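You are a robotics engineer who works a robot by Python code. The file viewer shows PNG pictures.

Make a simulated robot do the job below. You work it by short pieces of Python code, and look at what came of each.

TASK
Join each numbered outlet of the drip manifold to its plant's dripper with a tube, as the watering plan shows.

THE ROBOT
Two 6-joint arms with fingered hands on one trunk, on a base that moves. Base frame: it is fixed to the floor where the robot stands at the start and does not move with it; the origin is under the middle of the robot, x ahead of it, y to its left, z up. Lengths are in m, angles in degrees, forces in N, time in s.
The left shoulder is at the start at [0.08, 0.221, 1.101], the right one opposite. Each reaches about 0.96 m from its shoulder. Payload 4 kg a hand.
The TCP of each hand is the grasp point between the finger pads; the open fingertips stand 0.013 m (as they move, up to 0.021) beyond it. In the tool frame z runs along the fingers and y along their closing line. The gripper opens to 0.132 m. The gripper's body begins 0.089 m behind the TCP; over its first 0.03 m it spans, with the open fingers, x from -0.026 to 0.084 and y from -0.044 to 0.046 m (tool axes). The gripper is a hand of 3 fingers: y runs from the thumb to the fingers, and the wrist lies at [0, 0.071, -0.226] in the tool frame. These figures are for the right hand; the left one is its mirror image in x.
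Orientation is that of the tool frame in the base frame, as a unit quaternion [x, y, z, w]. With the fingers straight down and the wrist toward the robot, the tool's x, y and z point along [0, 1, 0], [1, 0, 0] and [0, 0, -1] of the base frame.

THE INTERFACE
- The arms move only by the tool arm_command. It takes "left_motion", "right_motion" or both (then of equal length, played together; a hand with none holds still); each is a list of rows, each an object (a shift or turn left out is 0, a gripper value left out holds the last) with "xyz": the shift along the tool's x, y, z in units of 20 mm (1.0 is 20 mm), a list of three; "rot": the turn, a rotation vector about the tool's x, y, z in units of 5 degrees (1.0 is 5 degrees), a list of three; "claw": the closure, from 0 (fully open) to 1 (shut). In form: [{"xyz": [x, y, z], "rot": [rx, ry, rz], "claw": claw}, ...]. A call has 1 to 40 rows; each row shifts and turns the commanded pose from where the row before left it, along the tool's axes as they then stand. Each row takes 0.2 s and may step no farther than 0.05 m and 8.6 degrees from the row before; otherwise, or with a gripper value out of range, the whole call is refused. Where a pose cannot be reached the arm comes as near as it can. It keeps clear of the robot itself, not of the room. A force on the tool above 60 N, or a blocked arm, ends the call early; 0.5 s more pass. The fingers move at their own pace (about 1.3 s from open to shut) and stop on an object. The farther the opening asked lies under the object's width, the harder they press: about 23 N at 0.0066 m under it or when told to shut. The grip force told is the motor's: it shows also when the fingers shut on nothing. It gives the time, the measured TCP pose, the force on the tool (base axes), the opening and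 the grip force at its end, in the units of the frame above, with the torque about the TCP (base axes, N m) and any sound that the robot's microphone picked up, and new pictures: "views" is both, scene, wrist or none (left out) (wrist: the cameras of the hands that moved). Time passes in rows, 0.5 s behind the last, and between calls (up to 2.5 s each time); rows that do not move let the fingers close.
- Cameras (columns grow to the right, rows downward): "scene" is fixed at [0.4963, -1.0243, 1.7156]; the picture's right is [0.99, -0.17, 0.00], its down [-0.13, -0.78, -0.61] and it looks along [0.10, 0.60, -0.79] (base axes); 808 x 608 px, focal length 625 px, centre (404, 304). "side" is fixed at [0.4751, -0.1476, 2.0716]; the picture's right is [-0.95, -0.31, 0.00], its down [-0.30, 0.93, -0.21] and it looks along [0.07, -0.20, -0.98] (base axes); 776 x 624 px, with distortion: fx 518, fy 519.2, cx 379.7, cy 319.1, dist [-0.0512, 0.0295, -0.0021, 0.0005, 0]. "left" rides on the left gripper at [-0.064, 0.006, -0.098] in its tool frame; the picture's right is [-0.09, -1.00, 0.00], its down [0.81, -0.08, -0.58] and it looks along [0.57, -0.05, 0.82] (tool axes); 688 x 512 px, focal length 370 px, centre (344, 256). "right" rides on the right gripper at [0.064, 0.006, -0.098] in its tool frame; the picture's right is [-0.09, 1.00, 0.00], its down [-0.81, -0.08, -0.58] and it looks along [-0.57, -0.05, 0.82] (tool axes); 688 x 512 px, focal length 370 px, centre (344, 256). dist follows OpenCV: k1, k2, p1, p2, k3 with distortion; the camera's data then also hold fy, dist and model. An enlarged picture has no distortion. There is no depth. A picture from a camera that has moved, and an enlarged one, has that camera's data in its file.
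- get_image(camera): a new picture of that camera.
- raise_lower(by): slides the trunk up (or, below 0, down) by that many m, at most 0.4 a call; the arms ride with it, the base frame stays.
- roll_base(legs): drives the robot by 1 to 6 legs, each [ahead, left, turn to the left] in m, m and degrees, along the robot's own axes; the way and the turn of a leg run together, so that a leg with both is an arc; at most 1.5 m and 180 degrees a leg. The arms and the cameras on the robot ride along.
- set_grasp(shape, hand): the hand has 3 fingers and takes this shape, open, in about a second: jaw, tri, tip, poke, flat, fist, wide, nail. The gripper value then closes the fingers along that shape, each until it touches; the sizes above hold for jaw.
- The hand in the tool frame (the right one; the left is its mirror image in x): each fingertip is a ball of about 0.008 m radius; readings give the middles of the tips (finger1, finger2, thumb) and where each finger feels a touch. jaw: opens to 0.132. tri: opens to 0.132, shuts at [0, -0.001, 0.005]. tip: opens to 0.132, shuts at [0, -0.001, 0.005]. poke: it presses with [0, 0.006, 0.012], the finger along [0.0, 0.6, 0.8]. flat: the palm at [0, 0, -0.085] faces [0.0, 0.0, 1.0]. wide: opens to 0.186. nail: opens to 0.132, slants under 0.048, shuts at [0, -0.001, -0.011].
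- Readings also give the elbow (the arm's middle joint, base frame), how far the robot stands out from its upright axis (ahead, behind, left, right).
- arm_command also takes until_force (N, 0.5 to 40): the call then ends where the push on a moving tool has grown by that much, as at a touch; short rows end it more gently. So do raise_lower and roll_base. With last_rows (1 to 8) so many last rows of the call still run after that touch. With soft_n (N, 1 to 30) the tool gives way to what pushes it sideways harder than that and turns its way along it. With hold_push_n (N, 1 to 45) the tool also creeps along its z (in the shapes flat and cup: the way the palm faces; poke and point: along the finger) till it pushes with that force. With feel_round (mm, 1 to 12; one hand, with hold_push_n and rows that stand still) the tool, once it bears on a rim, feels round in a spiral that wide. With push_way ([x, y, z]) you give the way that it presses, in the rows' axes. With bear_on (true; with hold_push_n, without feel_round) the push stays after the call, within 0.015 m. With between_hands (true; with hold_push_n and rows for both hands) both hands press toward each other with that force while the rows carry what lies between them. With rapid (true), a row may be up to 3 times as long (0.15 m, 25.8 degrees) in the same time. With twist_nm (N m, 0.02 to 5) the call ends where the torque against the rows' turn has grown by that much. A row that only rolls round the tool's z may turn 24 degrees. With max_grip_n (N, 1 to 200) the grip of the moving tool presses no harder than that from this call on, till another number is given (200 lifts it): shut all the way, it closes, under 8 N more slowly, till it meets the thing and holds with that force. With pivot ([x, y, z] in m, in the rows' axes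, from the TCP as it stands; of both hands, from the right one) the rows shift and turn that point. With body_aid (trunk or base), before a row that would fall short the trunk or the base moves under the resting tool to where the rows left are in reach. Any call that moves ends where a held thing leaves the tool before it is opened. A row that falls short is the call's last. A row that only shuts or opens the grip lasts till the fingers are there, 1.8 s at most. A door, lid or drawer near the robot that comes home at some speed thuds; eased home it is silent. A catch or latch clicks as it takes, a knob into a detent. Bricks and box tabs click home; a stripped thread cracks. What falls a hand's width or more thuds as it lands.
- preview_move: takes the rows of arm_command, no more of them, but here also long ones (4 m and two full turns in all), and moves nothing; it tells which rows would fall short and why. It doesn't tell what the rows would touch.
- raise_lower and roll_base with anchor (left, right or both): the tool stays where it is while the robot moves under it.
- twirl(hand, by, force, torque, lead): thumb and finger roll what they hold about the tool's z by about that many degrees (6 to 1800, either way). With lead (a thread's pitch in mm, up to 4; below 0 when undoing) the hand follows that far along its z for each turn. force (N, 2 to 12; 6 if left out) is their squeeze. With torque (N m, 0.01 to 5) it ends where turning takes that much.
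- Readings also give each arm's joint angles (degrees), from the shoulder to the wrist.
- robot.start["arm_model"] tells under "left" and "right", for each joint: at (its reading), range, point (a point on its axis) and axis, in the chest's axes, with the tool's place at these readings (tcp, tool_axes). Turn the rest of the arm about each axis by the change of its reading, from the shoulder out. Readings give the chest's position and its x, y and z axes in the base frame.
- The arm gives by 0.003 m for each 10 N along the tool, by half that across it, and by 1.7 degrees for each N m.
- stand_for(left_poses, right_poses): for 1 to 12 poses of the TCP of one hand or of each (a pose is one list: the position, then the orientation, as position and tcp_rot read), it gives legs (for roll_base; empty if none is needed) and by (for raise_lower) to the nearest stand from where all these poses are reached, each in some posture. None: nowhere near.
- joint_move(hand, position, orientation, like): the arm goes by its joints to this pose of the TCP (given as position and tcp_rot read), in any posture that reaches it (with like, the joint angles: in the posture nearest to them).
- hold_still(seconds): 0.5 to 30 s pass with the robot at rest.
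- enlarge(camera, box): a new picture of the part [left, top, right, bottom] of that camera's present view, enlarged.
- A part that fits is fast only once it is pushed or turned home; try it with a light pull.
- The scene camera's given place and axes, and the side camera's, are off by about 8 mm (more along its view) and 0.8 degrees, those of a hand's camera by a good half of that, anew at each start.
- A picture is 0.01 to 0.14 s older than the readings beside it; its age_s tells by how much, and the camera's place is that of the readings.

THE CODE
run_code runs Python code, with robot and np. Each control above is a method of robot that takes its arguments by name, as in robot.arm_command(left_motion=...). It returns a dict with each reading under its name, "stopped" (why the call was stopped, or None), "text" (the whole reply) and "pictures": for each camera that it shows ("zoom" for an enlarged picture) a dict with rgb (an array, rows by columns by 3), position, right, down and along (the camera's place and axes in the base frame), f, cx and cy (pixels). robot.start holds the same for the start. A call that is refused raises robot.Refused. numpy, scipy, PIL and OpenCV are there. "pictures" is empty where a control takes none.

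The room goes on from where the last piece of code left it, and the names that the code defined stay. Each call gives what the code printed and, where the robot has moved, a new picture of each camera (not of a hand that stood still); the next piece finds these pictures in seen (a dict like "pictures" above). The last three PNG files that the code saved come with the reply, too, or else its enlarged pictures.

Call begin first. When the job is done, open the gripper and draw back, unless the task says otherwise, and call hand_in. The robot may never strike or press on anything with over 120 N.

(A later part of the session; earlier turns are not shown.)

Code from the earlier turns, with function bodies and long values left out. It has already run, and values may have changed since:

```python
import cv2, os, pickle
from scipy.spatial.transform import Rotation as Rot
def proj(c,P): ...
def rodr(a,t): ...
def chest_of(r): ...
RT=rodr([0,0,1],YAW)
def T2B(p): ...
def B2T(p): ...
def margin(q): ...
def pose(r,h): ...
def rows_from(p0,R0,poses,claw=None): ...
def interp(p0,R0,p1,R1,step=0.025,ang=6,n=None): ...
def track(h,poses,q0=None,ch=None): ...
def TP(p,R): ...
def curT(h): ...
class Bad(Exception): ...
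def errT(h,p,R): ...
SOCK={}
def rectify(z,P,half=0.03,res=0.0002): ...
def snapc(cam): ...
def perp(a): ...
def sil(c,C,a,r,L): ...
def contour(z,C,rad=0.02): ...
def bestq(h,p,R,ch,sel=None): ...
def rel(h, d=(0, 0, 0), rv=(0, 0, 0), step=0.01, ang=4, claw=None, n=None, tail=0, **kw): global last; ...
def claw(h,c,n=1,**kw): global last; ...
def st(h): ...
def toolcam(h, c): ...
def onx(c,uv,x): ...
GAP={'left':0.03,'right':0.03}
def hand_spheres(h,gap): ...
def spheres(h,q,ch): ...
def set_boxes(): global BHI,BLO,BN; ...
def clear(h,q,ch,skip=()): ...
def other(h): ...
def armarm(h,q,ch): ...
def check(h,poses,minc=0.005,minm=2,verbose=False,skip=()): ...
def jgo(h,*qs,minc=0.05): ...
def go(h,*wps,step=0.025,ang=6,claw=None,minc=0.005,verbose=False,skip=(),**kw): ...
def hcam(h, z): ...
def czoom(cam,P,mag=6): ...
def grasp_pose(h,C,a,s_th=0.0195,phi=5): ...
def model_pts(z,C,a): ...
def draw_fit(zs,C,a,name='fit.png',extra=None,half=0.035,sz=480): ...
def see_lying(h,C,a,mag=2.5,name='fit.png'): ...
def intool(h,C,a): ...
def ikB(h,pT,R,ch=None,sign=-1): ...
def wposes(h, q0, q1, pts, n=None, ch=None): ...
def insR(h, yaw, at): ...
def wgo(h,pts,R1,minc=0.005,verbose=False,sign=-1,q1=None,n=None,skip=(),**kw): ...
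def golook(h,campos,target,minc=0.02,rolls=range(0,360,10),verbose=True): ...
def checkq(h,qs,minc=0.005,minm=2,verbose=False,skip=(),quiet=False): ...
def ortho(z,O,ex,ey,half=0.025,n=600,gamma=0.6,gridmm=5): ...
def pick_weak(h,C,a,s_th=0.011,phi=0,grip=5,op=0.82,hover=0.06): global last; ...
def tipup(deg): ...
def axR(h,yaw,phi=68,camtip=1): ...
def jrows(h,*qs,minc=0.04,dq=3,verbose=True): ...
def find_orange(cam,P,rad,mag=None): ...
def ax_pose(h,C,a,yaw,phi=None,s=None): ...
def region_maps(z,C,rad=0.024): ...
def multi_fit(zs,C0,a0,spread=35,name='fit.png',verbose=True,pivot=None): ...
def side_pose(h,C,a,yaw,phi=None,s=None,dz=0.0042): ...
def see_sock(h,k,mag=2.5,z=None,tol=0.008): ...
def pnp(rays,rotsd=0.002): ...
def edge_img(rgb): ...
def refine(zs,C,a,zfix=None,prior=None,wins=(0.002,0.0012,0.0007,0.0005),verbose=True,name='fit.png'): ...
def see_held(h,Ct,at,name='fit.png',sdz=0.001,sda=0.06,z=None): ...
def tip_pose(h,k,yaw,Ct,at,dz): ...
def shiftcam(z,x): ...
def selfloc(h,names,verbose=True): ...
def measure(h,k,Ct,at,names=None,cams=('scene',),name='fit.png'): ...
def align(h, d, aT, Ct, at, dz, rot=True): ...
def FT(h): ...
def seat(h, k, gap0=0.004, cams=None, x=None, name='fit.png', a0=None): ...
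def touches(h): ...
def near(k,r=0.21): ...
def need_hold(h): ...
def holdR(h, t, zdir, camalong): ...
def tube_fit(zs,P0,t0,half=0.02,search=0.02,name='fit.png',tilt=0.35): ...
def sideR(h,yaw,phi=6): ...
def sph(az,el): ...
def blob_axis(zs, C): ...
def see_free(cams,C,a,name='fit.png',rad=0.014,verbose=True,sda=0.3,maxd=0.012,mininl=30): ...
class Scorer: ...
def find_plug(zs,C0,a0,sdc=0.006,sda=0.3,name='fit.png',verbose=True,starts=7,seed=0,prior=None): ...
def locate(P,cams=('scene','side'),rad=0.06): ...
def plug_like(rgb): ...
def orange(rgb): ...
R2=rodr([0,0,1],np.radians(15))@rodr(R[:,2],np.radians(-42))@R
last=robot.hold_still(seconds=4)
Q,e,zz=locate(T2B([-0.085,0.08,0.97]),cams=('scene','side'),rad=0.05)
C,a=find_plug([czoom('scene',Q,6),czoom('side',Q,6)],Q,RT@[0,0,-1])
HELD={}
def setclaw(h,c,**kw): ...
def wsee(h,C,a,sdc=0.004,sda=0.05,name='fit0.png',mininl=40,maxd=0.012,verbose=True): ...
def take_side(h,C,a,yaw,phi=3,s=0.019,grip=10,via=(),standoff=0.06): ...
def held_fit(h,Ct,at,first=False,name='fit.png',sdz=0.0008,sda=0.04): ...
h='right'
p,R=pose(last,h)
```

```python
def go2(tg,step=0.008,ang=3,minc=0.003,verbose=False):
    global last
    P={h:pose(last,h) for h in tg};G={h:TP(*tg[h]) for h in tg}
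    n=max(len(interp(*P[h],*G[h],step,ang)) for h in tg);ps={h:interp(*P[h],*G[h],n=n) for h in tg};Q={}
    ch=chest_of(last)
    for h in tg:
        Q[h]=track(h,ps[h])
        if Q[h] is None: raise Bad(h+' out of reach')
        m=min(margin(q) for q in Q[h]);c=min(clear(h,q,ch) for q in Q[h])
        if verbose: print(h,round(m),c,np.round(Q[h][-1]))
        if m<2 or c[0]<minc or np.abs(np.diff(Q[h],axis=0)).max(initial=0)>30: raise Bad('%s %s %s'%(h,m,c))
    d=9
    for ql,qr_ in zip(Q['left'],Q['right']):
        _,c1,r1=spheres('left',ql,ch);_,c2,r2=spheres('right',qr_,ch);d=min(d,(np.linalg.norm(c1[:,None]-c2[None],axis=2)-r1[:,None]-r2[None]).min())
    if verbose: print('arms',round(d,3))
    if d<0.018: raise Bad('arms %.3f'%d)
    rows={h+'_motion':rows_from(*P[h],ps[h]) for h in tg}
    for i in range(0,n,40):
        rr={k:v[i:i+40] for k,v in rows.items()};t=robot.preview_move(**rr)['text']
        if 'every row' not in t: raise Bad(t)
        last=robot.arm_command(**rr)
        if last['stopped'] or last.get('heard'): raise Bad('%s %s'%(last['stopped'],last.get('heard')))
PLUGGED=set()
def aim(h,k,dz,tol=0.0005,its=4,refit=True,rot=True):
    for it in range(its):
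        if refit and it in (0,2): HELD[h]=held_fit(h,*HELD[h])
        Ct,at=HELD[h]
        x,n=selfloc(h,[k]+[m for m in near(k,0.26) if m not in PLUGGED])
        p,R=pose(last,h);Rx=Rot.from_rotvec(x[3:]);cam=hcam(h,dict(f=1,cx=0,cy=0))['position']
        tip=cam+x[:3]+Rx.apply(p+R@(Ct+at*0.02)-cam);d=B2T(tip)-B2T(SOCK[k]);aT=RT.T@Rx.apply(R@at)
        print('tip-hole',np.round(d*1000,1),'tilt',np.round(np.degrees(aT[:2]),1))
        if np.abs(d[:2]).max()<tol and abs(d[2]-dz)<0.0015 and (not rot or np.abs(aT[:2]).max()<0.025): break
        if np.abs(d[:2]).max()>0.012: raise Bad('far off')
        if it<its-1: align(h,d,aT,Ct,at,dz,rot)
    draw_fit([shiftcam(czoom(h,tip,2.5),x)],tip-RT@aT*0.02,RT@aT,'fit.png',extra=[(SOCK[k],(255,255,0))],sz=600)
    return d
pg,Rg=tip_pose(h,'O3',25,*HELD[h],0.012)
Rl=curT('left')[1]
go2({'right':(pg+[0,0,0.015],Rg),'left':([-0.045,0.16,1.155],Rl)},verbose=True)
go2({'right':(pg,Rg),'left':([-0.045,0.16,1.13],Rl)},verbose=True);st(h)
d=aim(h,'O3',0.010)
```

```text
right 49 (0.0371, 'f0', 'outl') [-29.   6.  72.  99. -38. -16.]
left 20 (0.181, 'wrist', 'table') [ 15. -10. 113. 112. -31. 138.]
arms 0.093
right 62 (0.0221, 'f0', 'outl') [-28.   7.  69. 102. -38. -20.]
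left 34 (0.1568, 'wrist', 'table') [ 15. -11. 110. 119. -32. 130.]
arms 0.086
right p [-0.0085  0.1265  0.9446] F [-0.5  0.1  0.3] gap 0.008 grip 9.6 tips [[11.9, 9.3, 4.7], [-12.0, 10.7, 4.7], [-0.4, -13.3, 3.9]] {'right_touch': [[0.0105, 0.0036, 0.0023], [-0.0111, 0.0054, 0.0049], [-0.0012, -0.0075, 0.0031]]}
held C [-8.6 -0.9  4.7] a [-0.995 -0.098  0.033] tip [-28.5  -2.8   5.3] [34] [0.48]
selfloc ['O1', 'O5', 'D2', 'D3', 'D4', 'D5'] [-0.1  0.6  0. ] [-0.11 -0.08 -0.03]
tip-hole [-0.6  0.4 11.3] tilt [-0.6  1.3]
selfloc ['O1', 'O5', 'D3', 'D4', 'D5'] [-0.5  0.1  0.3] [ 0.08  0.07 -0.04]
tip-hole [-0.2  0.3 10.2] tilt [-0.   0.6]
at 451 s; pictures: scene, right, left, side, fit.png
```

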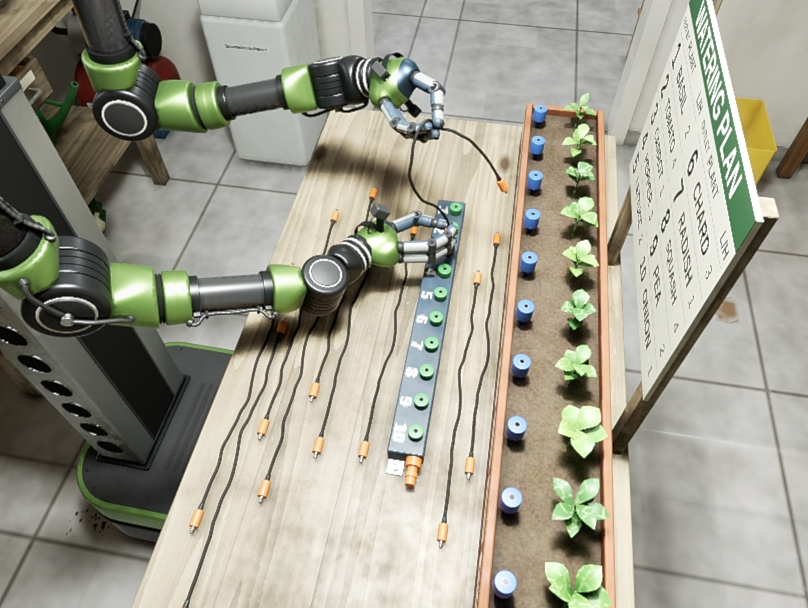

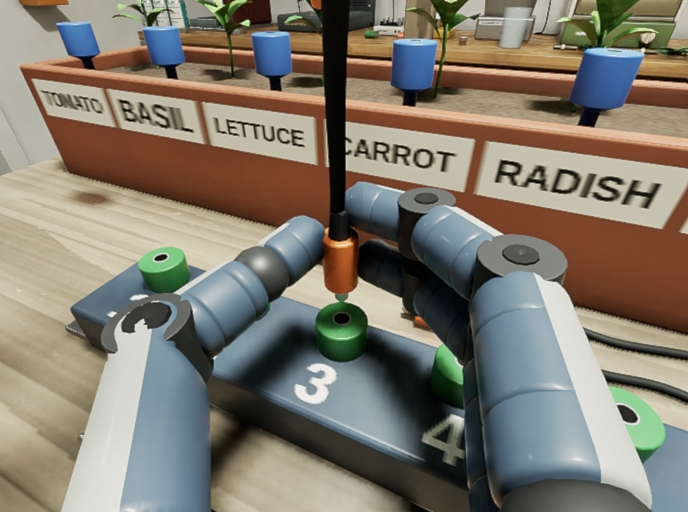

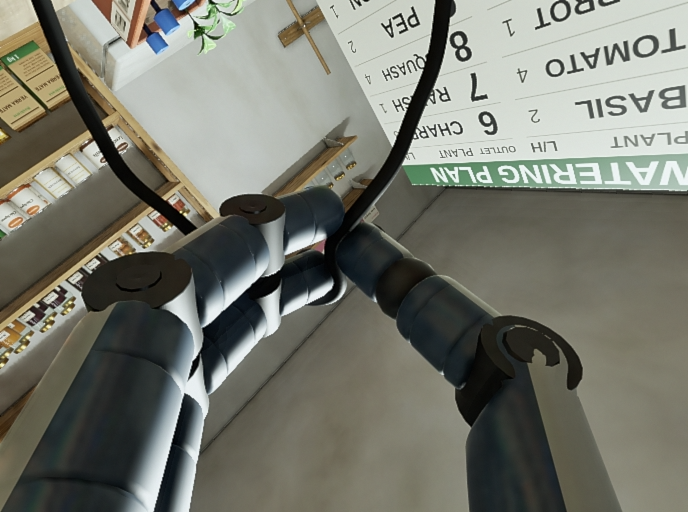

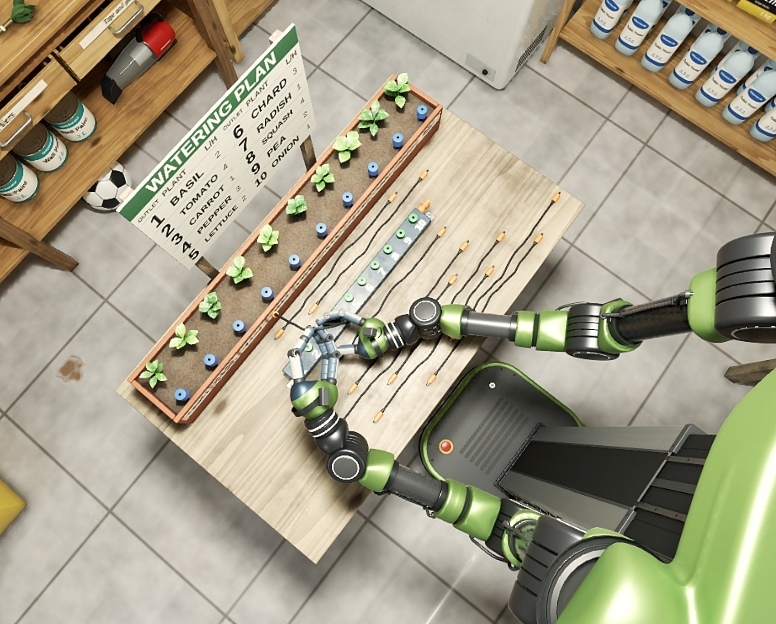

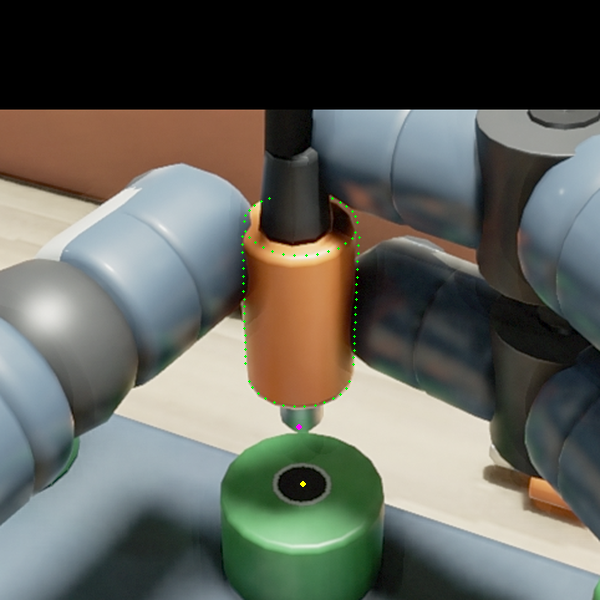

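```python
def find_hole(z,kind,P,tol):
    res=0.0002;im,g=rectify(z,P,tol+0.008,res)
    gray=im.astype(np.float32).max(2)
    best=None;t=(np.arange(61)-30)*res;rr=np.hypot(*np.meshgrid(t,t))
    for r0 in (0.003,):
      for ring,outer in ((1.0,0.8),(1.0,0.5),(0.9,1.0)):
        T=cv2.GaussianBlur(np.where(rr<r0,0.0,np.where(rr<r0+0.0007,ring,outer)).astype(np.float32),(0,0),1.2)
        M=cv2.matchTemplate(gray,T,cv2.TM_CCOEFF_NORMED);_,mx,_,(x,y)=cv2.minMaxLoc(M)
        if best is None or mx>best[0]: best=(mx,x,y,M,r0)
    mx,x,y,M,r0=best
    if mx<0.84 or min(x,y)<10 or x>=M.shape[1]-1 or y>=M.shape[0]-1: return None
    dx=0.5*(M[y,x-1]-M[y,x+1])/(M[y,x-1]-2*mx+M[y,x+1]);dy=0.5*(M[y-1,x]-M[y+1,x])/(M[y-1,x]-2*mx+M[y+1,x])
    ring=im[y-10:y+71,x-10:x+71].reshape(-1,3).astype(float).mean(0)
    if kind=='O' and not(ring[1]>ring[0]+5 and ring[1]>ring[2]+2): return None
    if kind=='D' and not(ring[2]>ring[0]+12): return None
    off=np.array([g[0]+(x+30+dx)*res,g[0]+(y+30+dy)*res,0])
    return np.linalg.norm(off),proj(z,P+off),r0,mx
def push(h,k,d,grip=16,fmax=19):
    # d: measured tip-hole offset; returns True at the snap
    z0=curT(h)[0][2];log=[]
    claw(h,1.0,n=2,max_grip_n=grip)
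    rel(h,[-d[0],-d[1],-(d[2]-0.001)],step=0.002,tail=2)
    for i in range(24):
        F=FT(h);dep=(z0-curT(h)[0][2]-d[2])*1000;log.append((round(dep,1),round(F[2],1),round(float(np.hypot(*F[:2])),1)))
        if last.get('heard') or last['stopped']: break
        if F[2]>fmax or (F[2]>6 and dep<1.0) or np.hypot(*F[:2])>7: break
        rel(h,[0,0,-0.0015],tail=2)
    print('depth,Fz,Fxy',[tuple(float(x) for x in l) for l in log],last.get('heard'))
    return last.get('heard')=='snap'
def finish(h,k,yaw,back=0.04):
    # press on a little, unload, open, draw back
    for i in range(3):
        if FT(h)[2]>10: break
        rel(h,[0,0,-0.001],tail=2)
    F=FT(h)[2];rel(h,[0,0,max(0,F-2)/1700],step=0.002,tail=2);print('pressed',round(F,1),'left',np.round(FT(h),1),last.get('heard'))
    setclaw(h,0.84,n=2,max_grip_n=200);hd=last.get('heard')
    p,R=curT(h);v=R[:,2]*[1,1,0];v/=np.linalg.norm(v)
    go(h,(p-0.015*v+[0,0,0.003],R),(p-back*v+[0,0,0.015],R),step=0.006,minc=-0.006);print('heard',hd,last.get('heard'))
    PLUGGED.add(k)
d=aim(h,'O3',0.008,refit=False)
ok=push(h,'O3',d)
if ok:
    finish(h,'O3',25);seat(h,'O3',cams=[h,'scene'])
```

```text
selfloc ['O1', 'O5', 'D3', 'D4', 'D5'] [-0.5  0.2  0.2] [ 0.09  0.05 -0.05]
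tip-hole [-0.2  0.4 10.2] tilt [0.  0.6]
selfloc ['O1', 'O5', 'D4', 'D5'] [-1.3  0.8 -0.4] [ 0.13 -0.09 -0.12]
tip-hole [ 0.  -0.4  8.4] tilt [ 0.2 -0.1]
depth,Fz,Fxy [(-0.5, 0.0, 1.3), (1.6, -0.3, 1.2), (1.1, -0.3, 0.7), (1.8, 2.3, 1.7), (4.5, 5.1, 0.6), (4.8, 6.3, 1.6), (5.2, 8.8, 1.2), (5.5, 10.5, 1.6), (6.0, 11.1, 0.9), (6.4, 13.3, 1.3), (6.1, 15.4, 0.5), (11.6, 11.5, 0.9)] snap
pressed 11.5 left [ 3.1  3.3 -0.2] None
heard None None
O3 shoulder gap mm 0.1 tilt [4.6 2.7] [51, 58]
at 466 s; pictures: scene, right, side, fit.png
```

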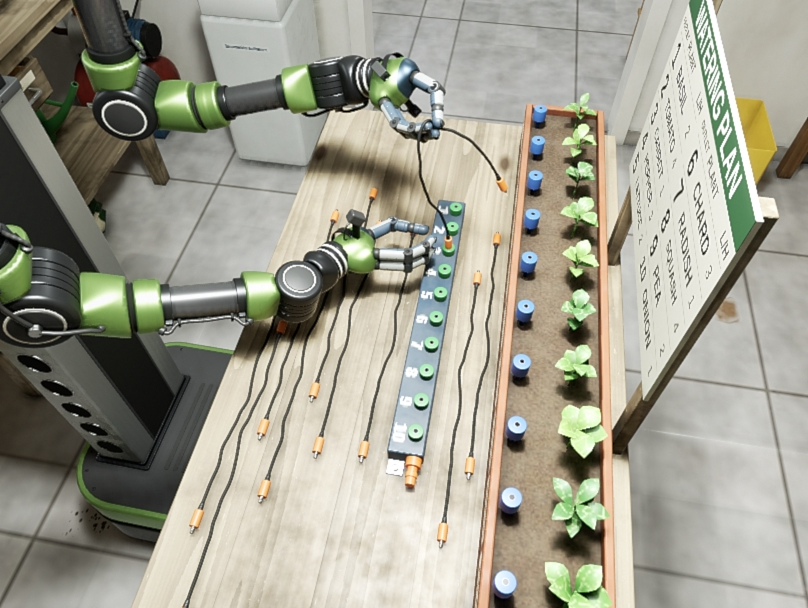

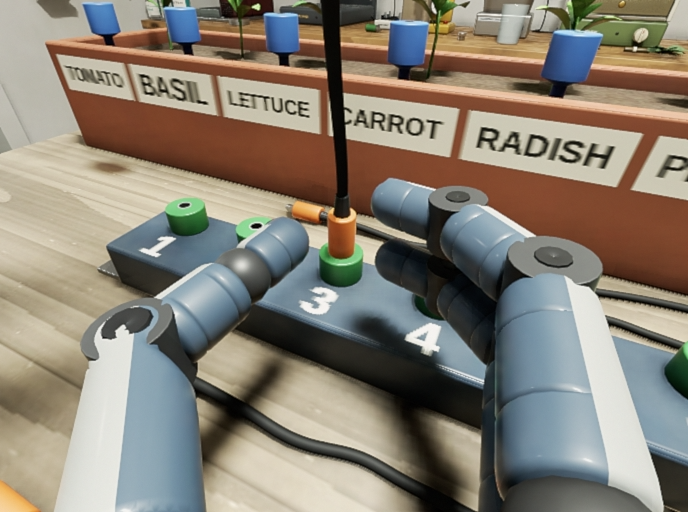

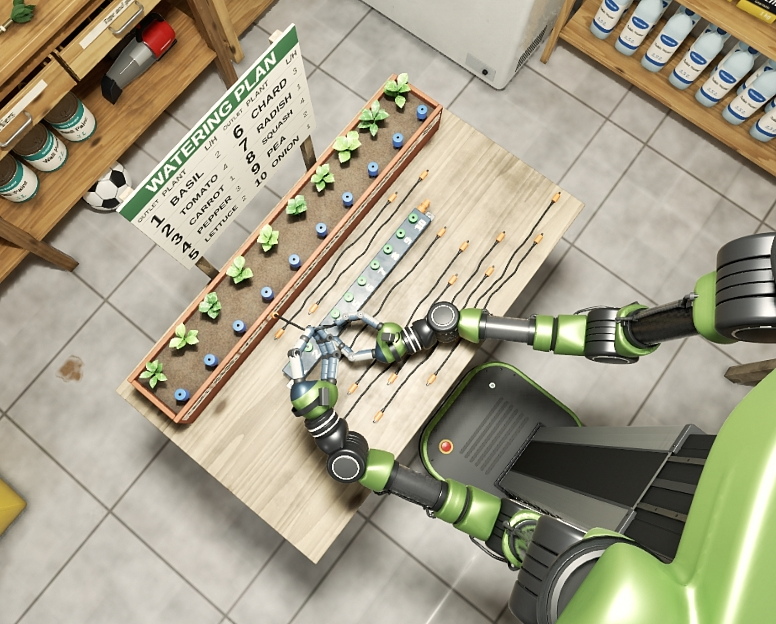

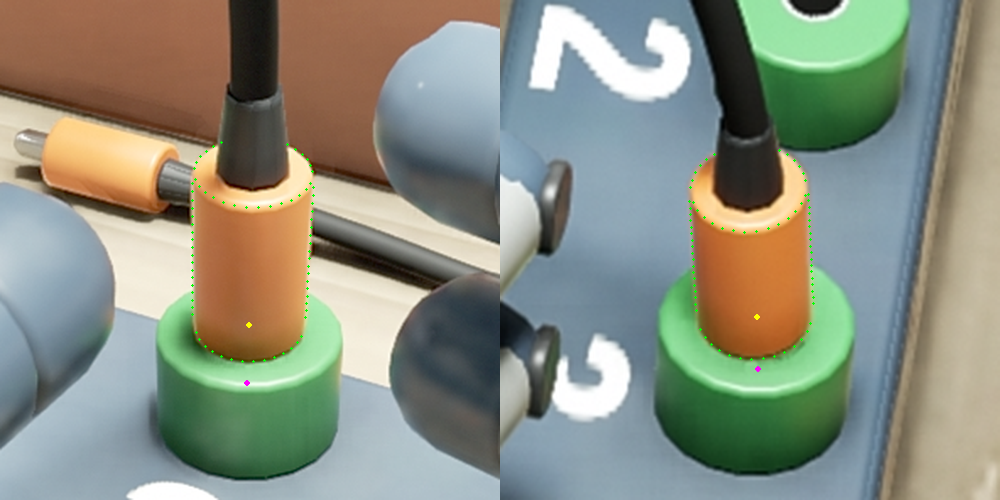

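```python
p,R=curT('right');go('right',(p+[-0.05,-0.06,0.03],R),([-0.10,-0.08,1.05],sideR('right',35)),step=0.015)
p,R=curT('left');print(R)
for dy in (-25,-35,-45): print(dy,bestq('left',[-0.025,0.135,1.135],rodr([0,0,1],np.radians(dy))@R,chest_of(last)))
go('left',([-0.025,0.135,1.135],rodr([0,0,1],np.radians(-35))@R),step=0.004,ang=2,verbose=True);st('left')
last=robot.hold_still(seconds=6)
Q,e,zz=locate(T2B([0.075,0.08,1.025]),cams=('scene','side'),rad=0.05);print(np.round(B2T(Q),4),e)
C,a=find_plug([czoom('scene',Q,6),czoom('side',Q,6)],Q,RT@[0.38,-0.2,-0.9])
for yaw in (30,40,50):
    pg,Rg,v=side_pose('right',C,a,yaw,phi=3);print(yaw,np.round(Rg[:,2],2),bestq('right',pg,Rg,chest_of(last)))
```

```text
[[-0.4562 -0.6199  0.6384]
 [-0.3816 -0.5118 -0.7697]
 [ 0.8039 -0.5948 -0.0031]]
-25 [([17, 5, 94, -69, 57, -34], 53, 0.1352), ([17, 5, 94, 111, -57, 146], 26, 0.1352)]
-35 [([18, 11, 86, -69, 67, -31], 48, 0.1194), ([18, 11, 86, 111, -67, 149], 23, 0.1194)]
-45 [([18, 18, 77, -68, 77, -30], 38, 0.1052), ([18, 18, 77, 112, -77, 150], 22, 0.1052)]
left margin 23 clear (0.1194, 'cam', 'D3') arms (0.199, 'f0', 't0') dq 2 end [ 18.  11.  86. 111. -67. 149.]
left p [-0.024   0.1355  1.1356] F [-0.6  0.5  0.3] gap 0.0001 grip 6.2 tips [[-11.3, 5.6, 7.2], [11.7, 6.9, 6.0], [-0.5, -9.0, 5.1]] {}
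[0.0799 0.0802 1.0237] 0.0007472128457711737
plug C [0.0785 0.0812 1.0242] a [ 0.401 -0.193 -0.896] inl [60, 42] [0.7, 0.08]
30 [0.81 0.56 0.18] [([-15, 16, 66, -92, 56, 150], 22, 0.0381), ([-15, 16, 66, 88, -56, -30], 59, 0.038)]
40 [0.72 0.68 0.12] [([-12, 20, 64, -98, 68, 153], 19, 0.0375), ([-12, 20, 64, 82, -68, -27], 47, 0.0374)]
50 [0.62 0.78 0.05] [([-10, 25, 59, -103, 78, 154], 18, 0.037), ([-10, 25, 59, 77, -78, -26], 37, 0.0369)]
at 480 s; pictures: scene, right, left, side, fit.png
```

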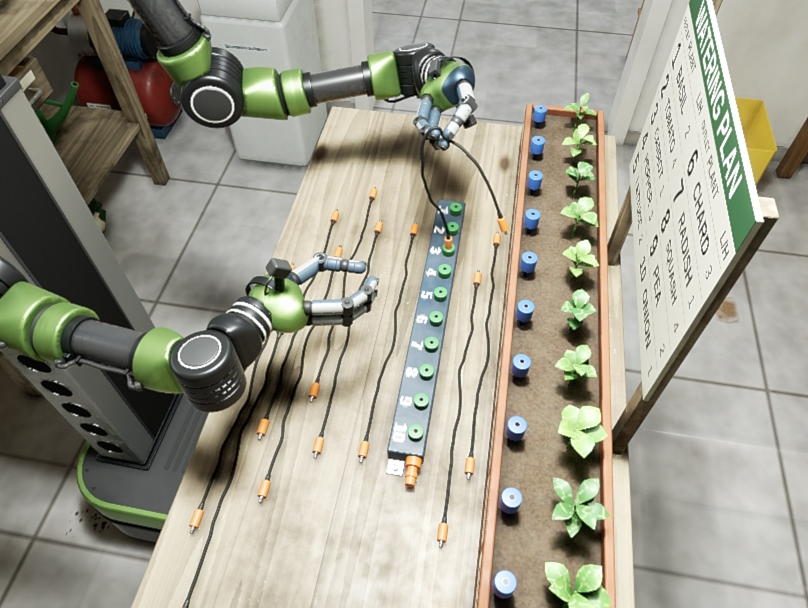

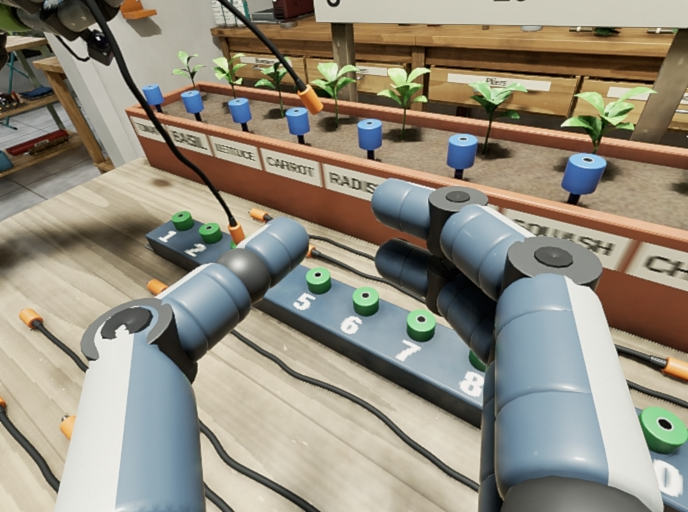

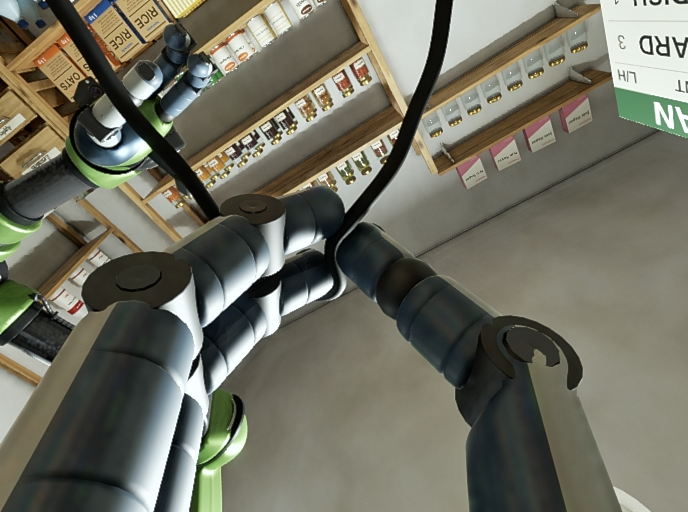

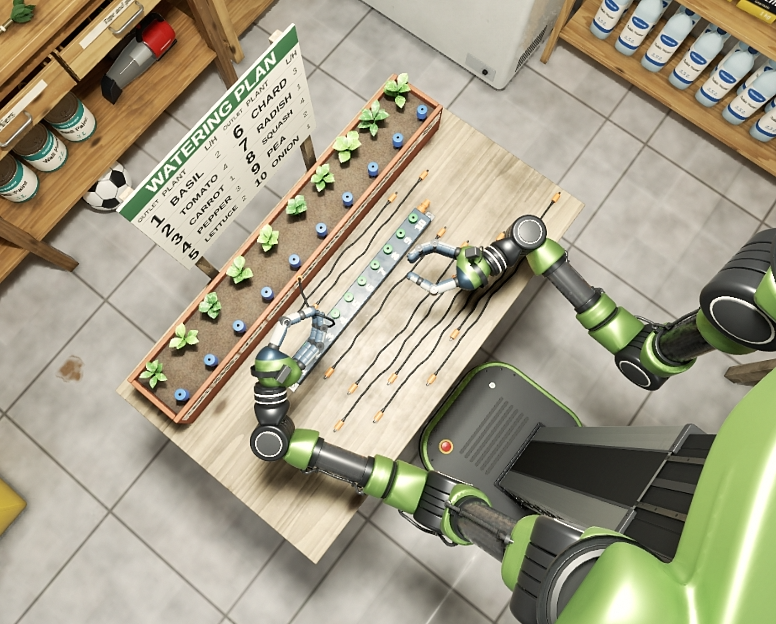

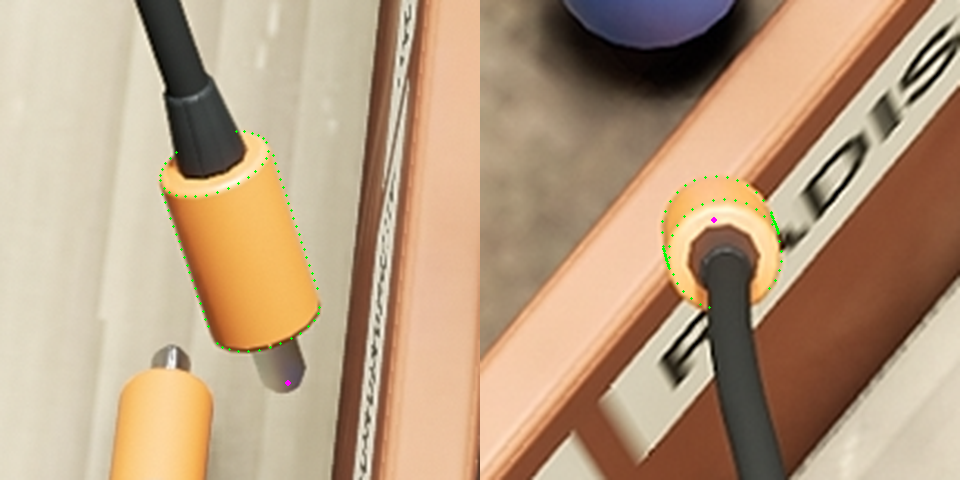

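```python
take_side('right',C,a,40)
def let_go(h,back=0.10,up=0.0):
    setclaw(h,0.7,n=2,max_grip_n=200);p,R=curT(h)
    go(h,(p-back*R[:,2]+[0,0,up],R),step=0.008,minc=0.002);print('heard',last.get('heard'))
let_go('left')
st('right')
```

```text
right margin 32 clear (0.0633, 'f0', 'planter') arms (0.121, 't0', 'f0') dq 5 end [ -8.  12.  73.  81. -72. -26.]
plug C [0.0785 0.0816 1.0243] a [ 0.399 -0.211 -0.892] inl [54] [0.7]
offset in tool axes [-0.4  0.9  1.4]
offset in tool axes [ 0.2 -0.3 -0.4]
right p [0.0704 0.0791 1.0303] F [ 0.9 -0.   1.2] gap 0.0058 grip 10.5 tips [[12.7, 10.4, 4.5], [-12.7, 11.3, 5.9], [0.6, -11.2, 4.4]] {'right_touch': [[0.0109, 0.004, 0.0058], [-0.0113, 0.0081, 0.0063], [0.0003, -0.0059, 0.0049]]}
held C [-6.6  0.5  5.2] a [-0.998 -0.015  0.057] tip [-26.6   0.2   6.4] [30] [0.45]
heard None
right p [0.0705 0.0797 1.0302] F [ 1.1 -1.2  0.1] gap 0.0064 grip 9.6 tips [[11.4, 9.2, 5.4], [-11.5, 11.9, 5.4], [-0.1, -13.0, 4.1]] {'right_touch': [[0.011, 0.0024, 0.0056], [-0.0123, 0.0054, 0.0056], [-0.0006, -0.0063, 0.006]]}
at 492 s; pictures: scene, right, left, side, fit0.png, fit.png
```

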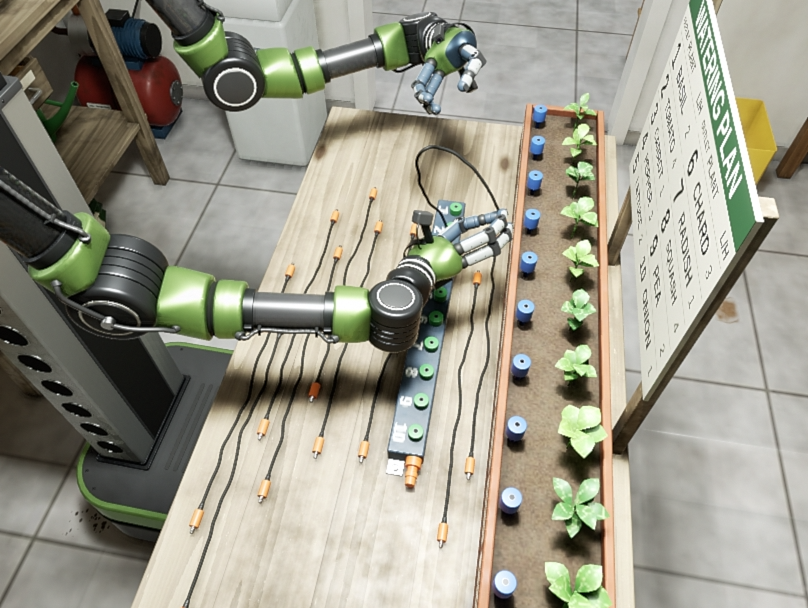

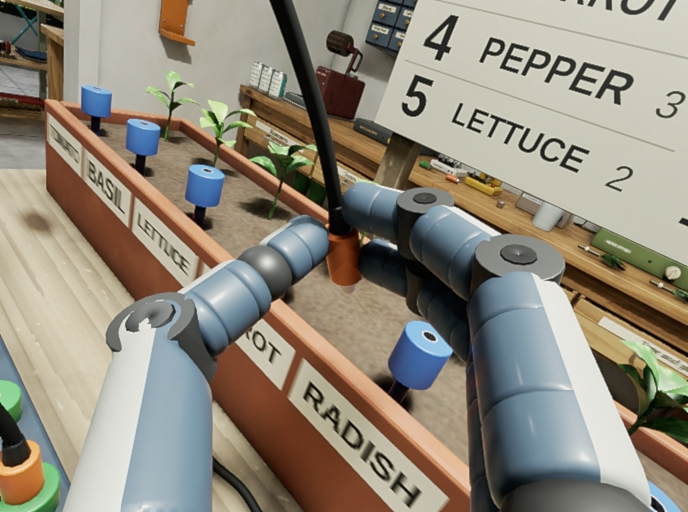

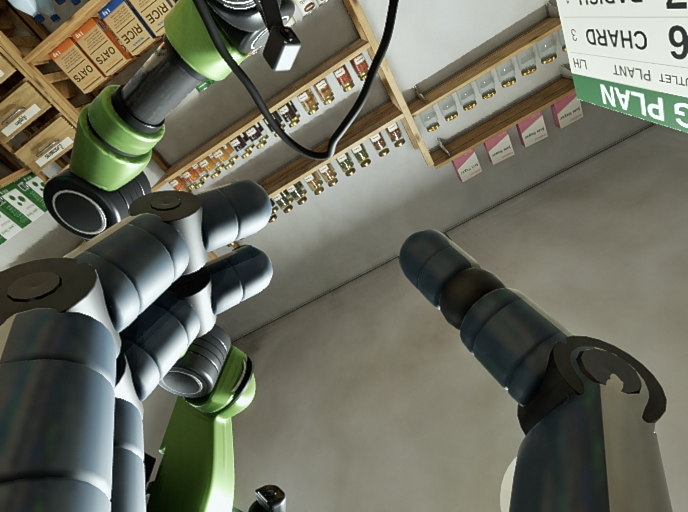

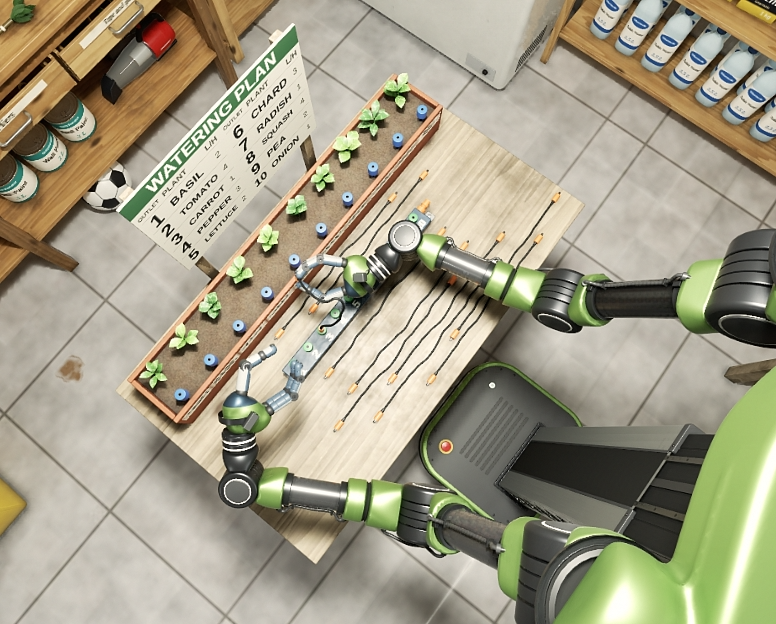

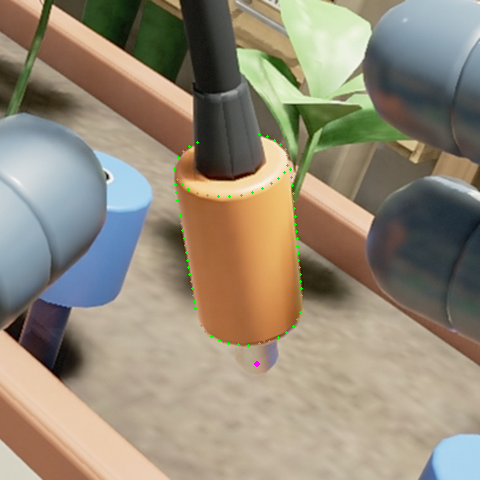

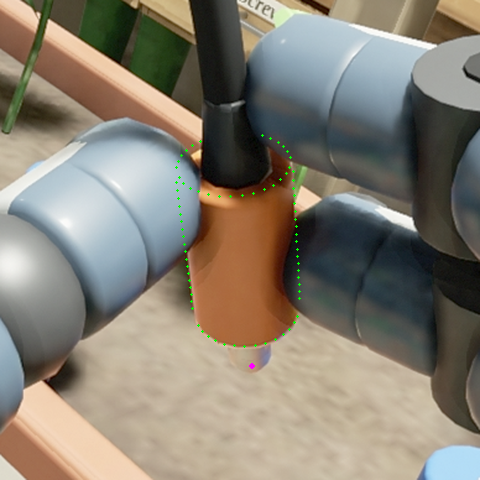

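```python
h='right'
HELD[h]=held_fit(h,*HELD[h],sdz=0.0012)
pg,Rg=tip_pose(h,'D4',36,*HELD[h],0.012)
p,R=curT(h)
go(h,((p+pg)/2+[0,0,0.012],interp(p,R,pg,Rg,n=2)[0][1]),(pg,Rg),step=0.006,ang=3,verbose=True);st(h)
d=aim(h,'D4',0.008)
```

```text
held C [-5.8  0.1  5.4] a [-0.998  0.031  0.063] tip [-25.8   0.8   6.7] [27] [0.43]
right margin 48 clear (0.0179, 'f0', 'D4') arms (0.134, 't2', 'f0') dq 2 end [-19.  29.  50.  95. -58.  -8.]
right p [0.1219 0.1441 1.0305] F [ 0.6 -0.1 -0.5] gap 0.0064 grip 9.8 tips [[11.4, 9.2, 5.4], [-11.5, 11.9, 5.4], [-0.1, -13.0, 4.1]] {'right_touch': [[0.011, 0.0037, 0.0058], [-0.012, 0.0058, 0.0058], [-0.0004, -0.0064, 0.0053]]}
held C [-6.   0.1  5.6] a [-0.996  0.063  0.066] tip [-25.9   1.3   6.9] [28] [0.52]
selfloc ['D2', 'D3'] [-0.1 -0.3 -1.4] [-0.    0.   -0.02]
tip-hole [ 0.5  1.  12.1] tilt [ 1.1 -1.5]
selfloc ['D2', 'D3', 'D5'] [ 0.9  1.2 -0.5] [-0.22 -0.    0.01]
tip-hole [ 0.5 -0.5  8.1] tilt [ 0.  -0.1]
at 497 s; pictures: scene, right, side, fit.png
```

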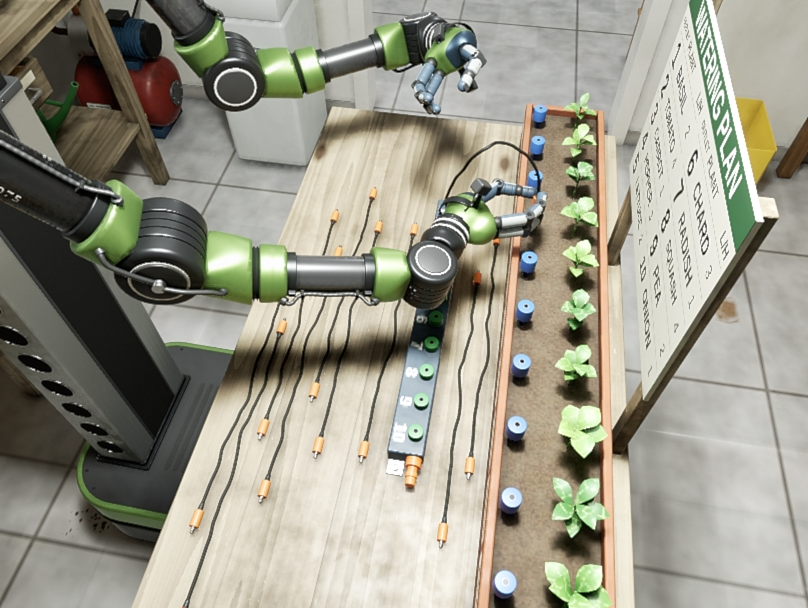

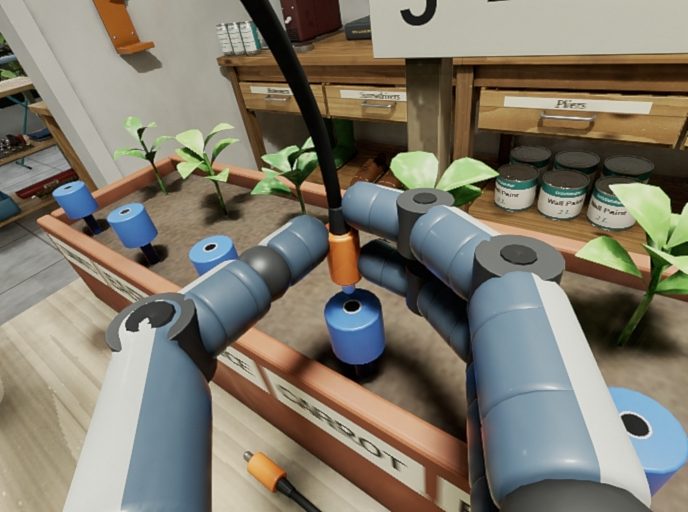

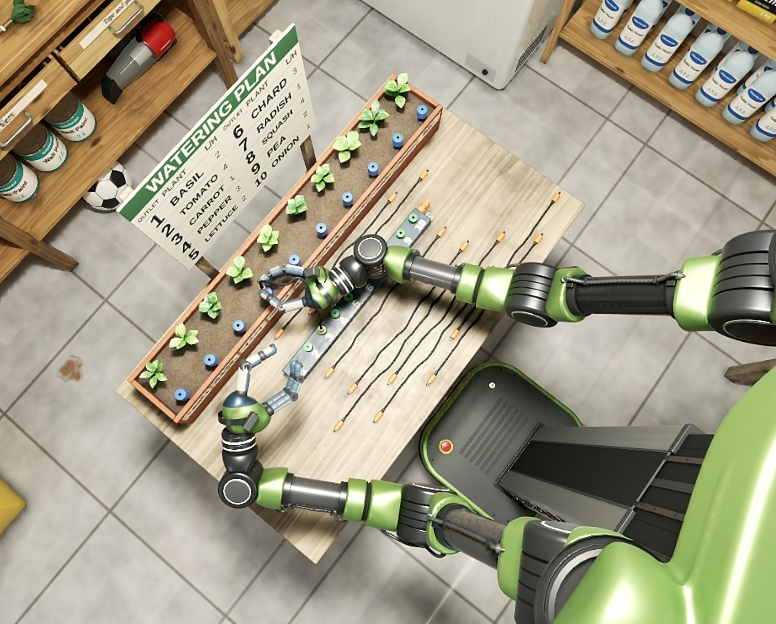

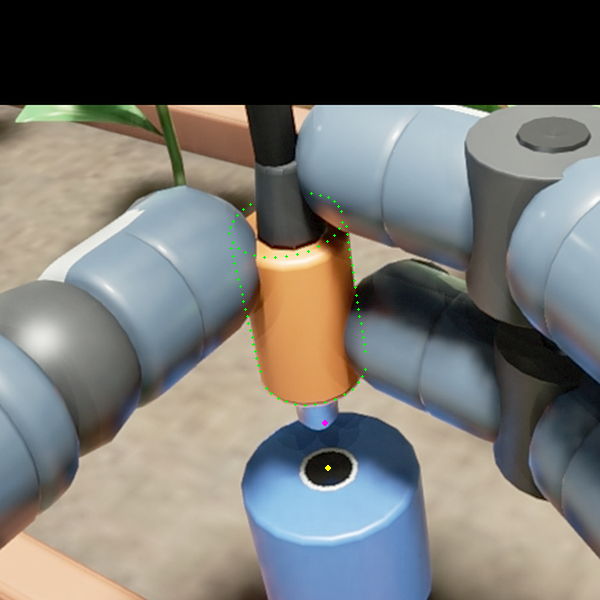

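```python
import inspect
h='right'
d=aim(h,'D4',0.008,refit=False)
ok=push(h,'D4',d);print(ok);st(h)
```

```text
selfloc ['D2', 'D3', 'D5'] [ 0.9  1.2 -0.5] [-0.22 -0.    0.01]
tip-hole [ 0.5 -0.5  8.1] tilt [ 0.  -0.1]
depth,Fz,Fxy [(-1.9, 0.2, 1.4), (0.9, 1.2, 1.6), (0.1, 2.5, 1.6), (0.6, 4.1, 1.1), (1.6, 5.1, 2.3), (2.7, 6.0, 2.4), (3.1, 6.4, 2.4), (4.3, 9.2, 2.6), (4.9, 9.9, 3.0), (5.1, 12.9, 2.9), (8.2, 7.8, 1.3)] snap
True
right p [0.1219 0.1415 1.0095] F [-0.3 -1.3  7.8] gap 0.006 grip 16.4 tips [[11.4, 9.2, 5.4], [-12.1, 11.7, 5.4], [-0.3, -12.1, 4.2]] {'right_touch': [[0.0104, 0.0031, 0.0048], [-0.0116, 0.007, 0.006], [-0.0002, -0.0067, 0.0054]], 'heard': 'snap'}
at 506 s; pictures: scene, right, side, fit.png
```

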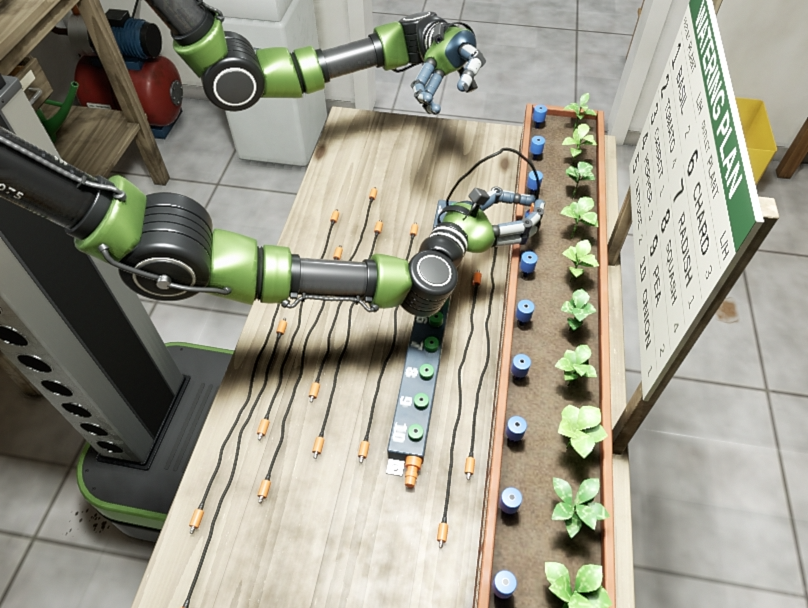

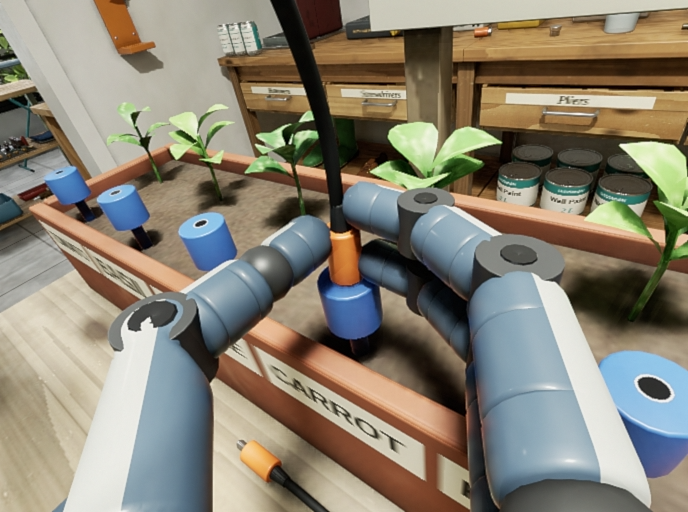

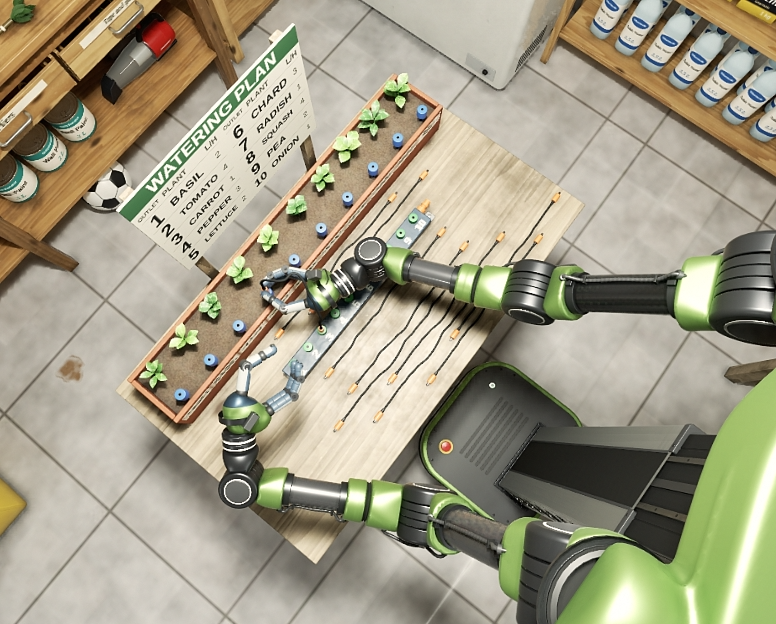

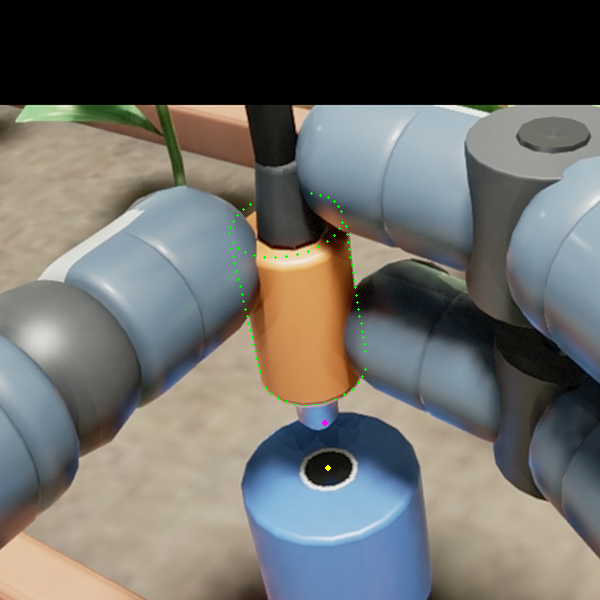

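```python
finish(h,'D4',36);seat(h,'D4',cams=[h,'scene'])
```

```text
pressed 11.4 left [-2.2 -3.1  3.1] None
heard None None
D4 shoulder gap mm -0.1 tilt [-2.   2.4] [60, 61]
at 512 s; pictures: scene, right, side, fit.png
```

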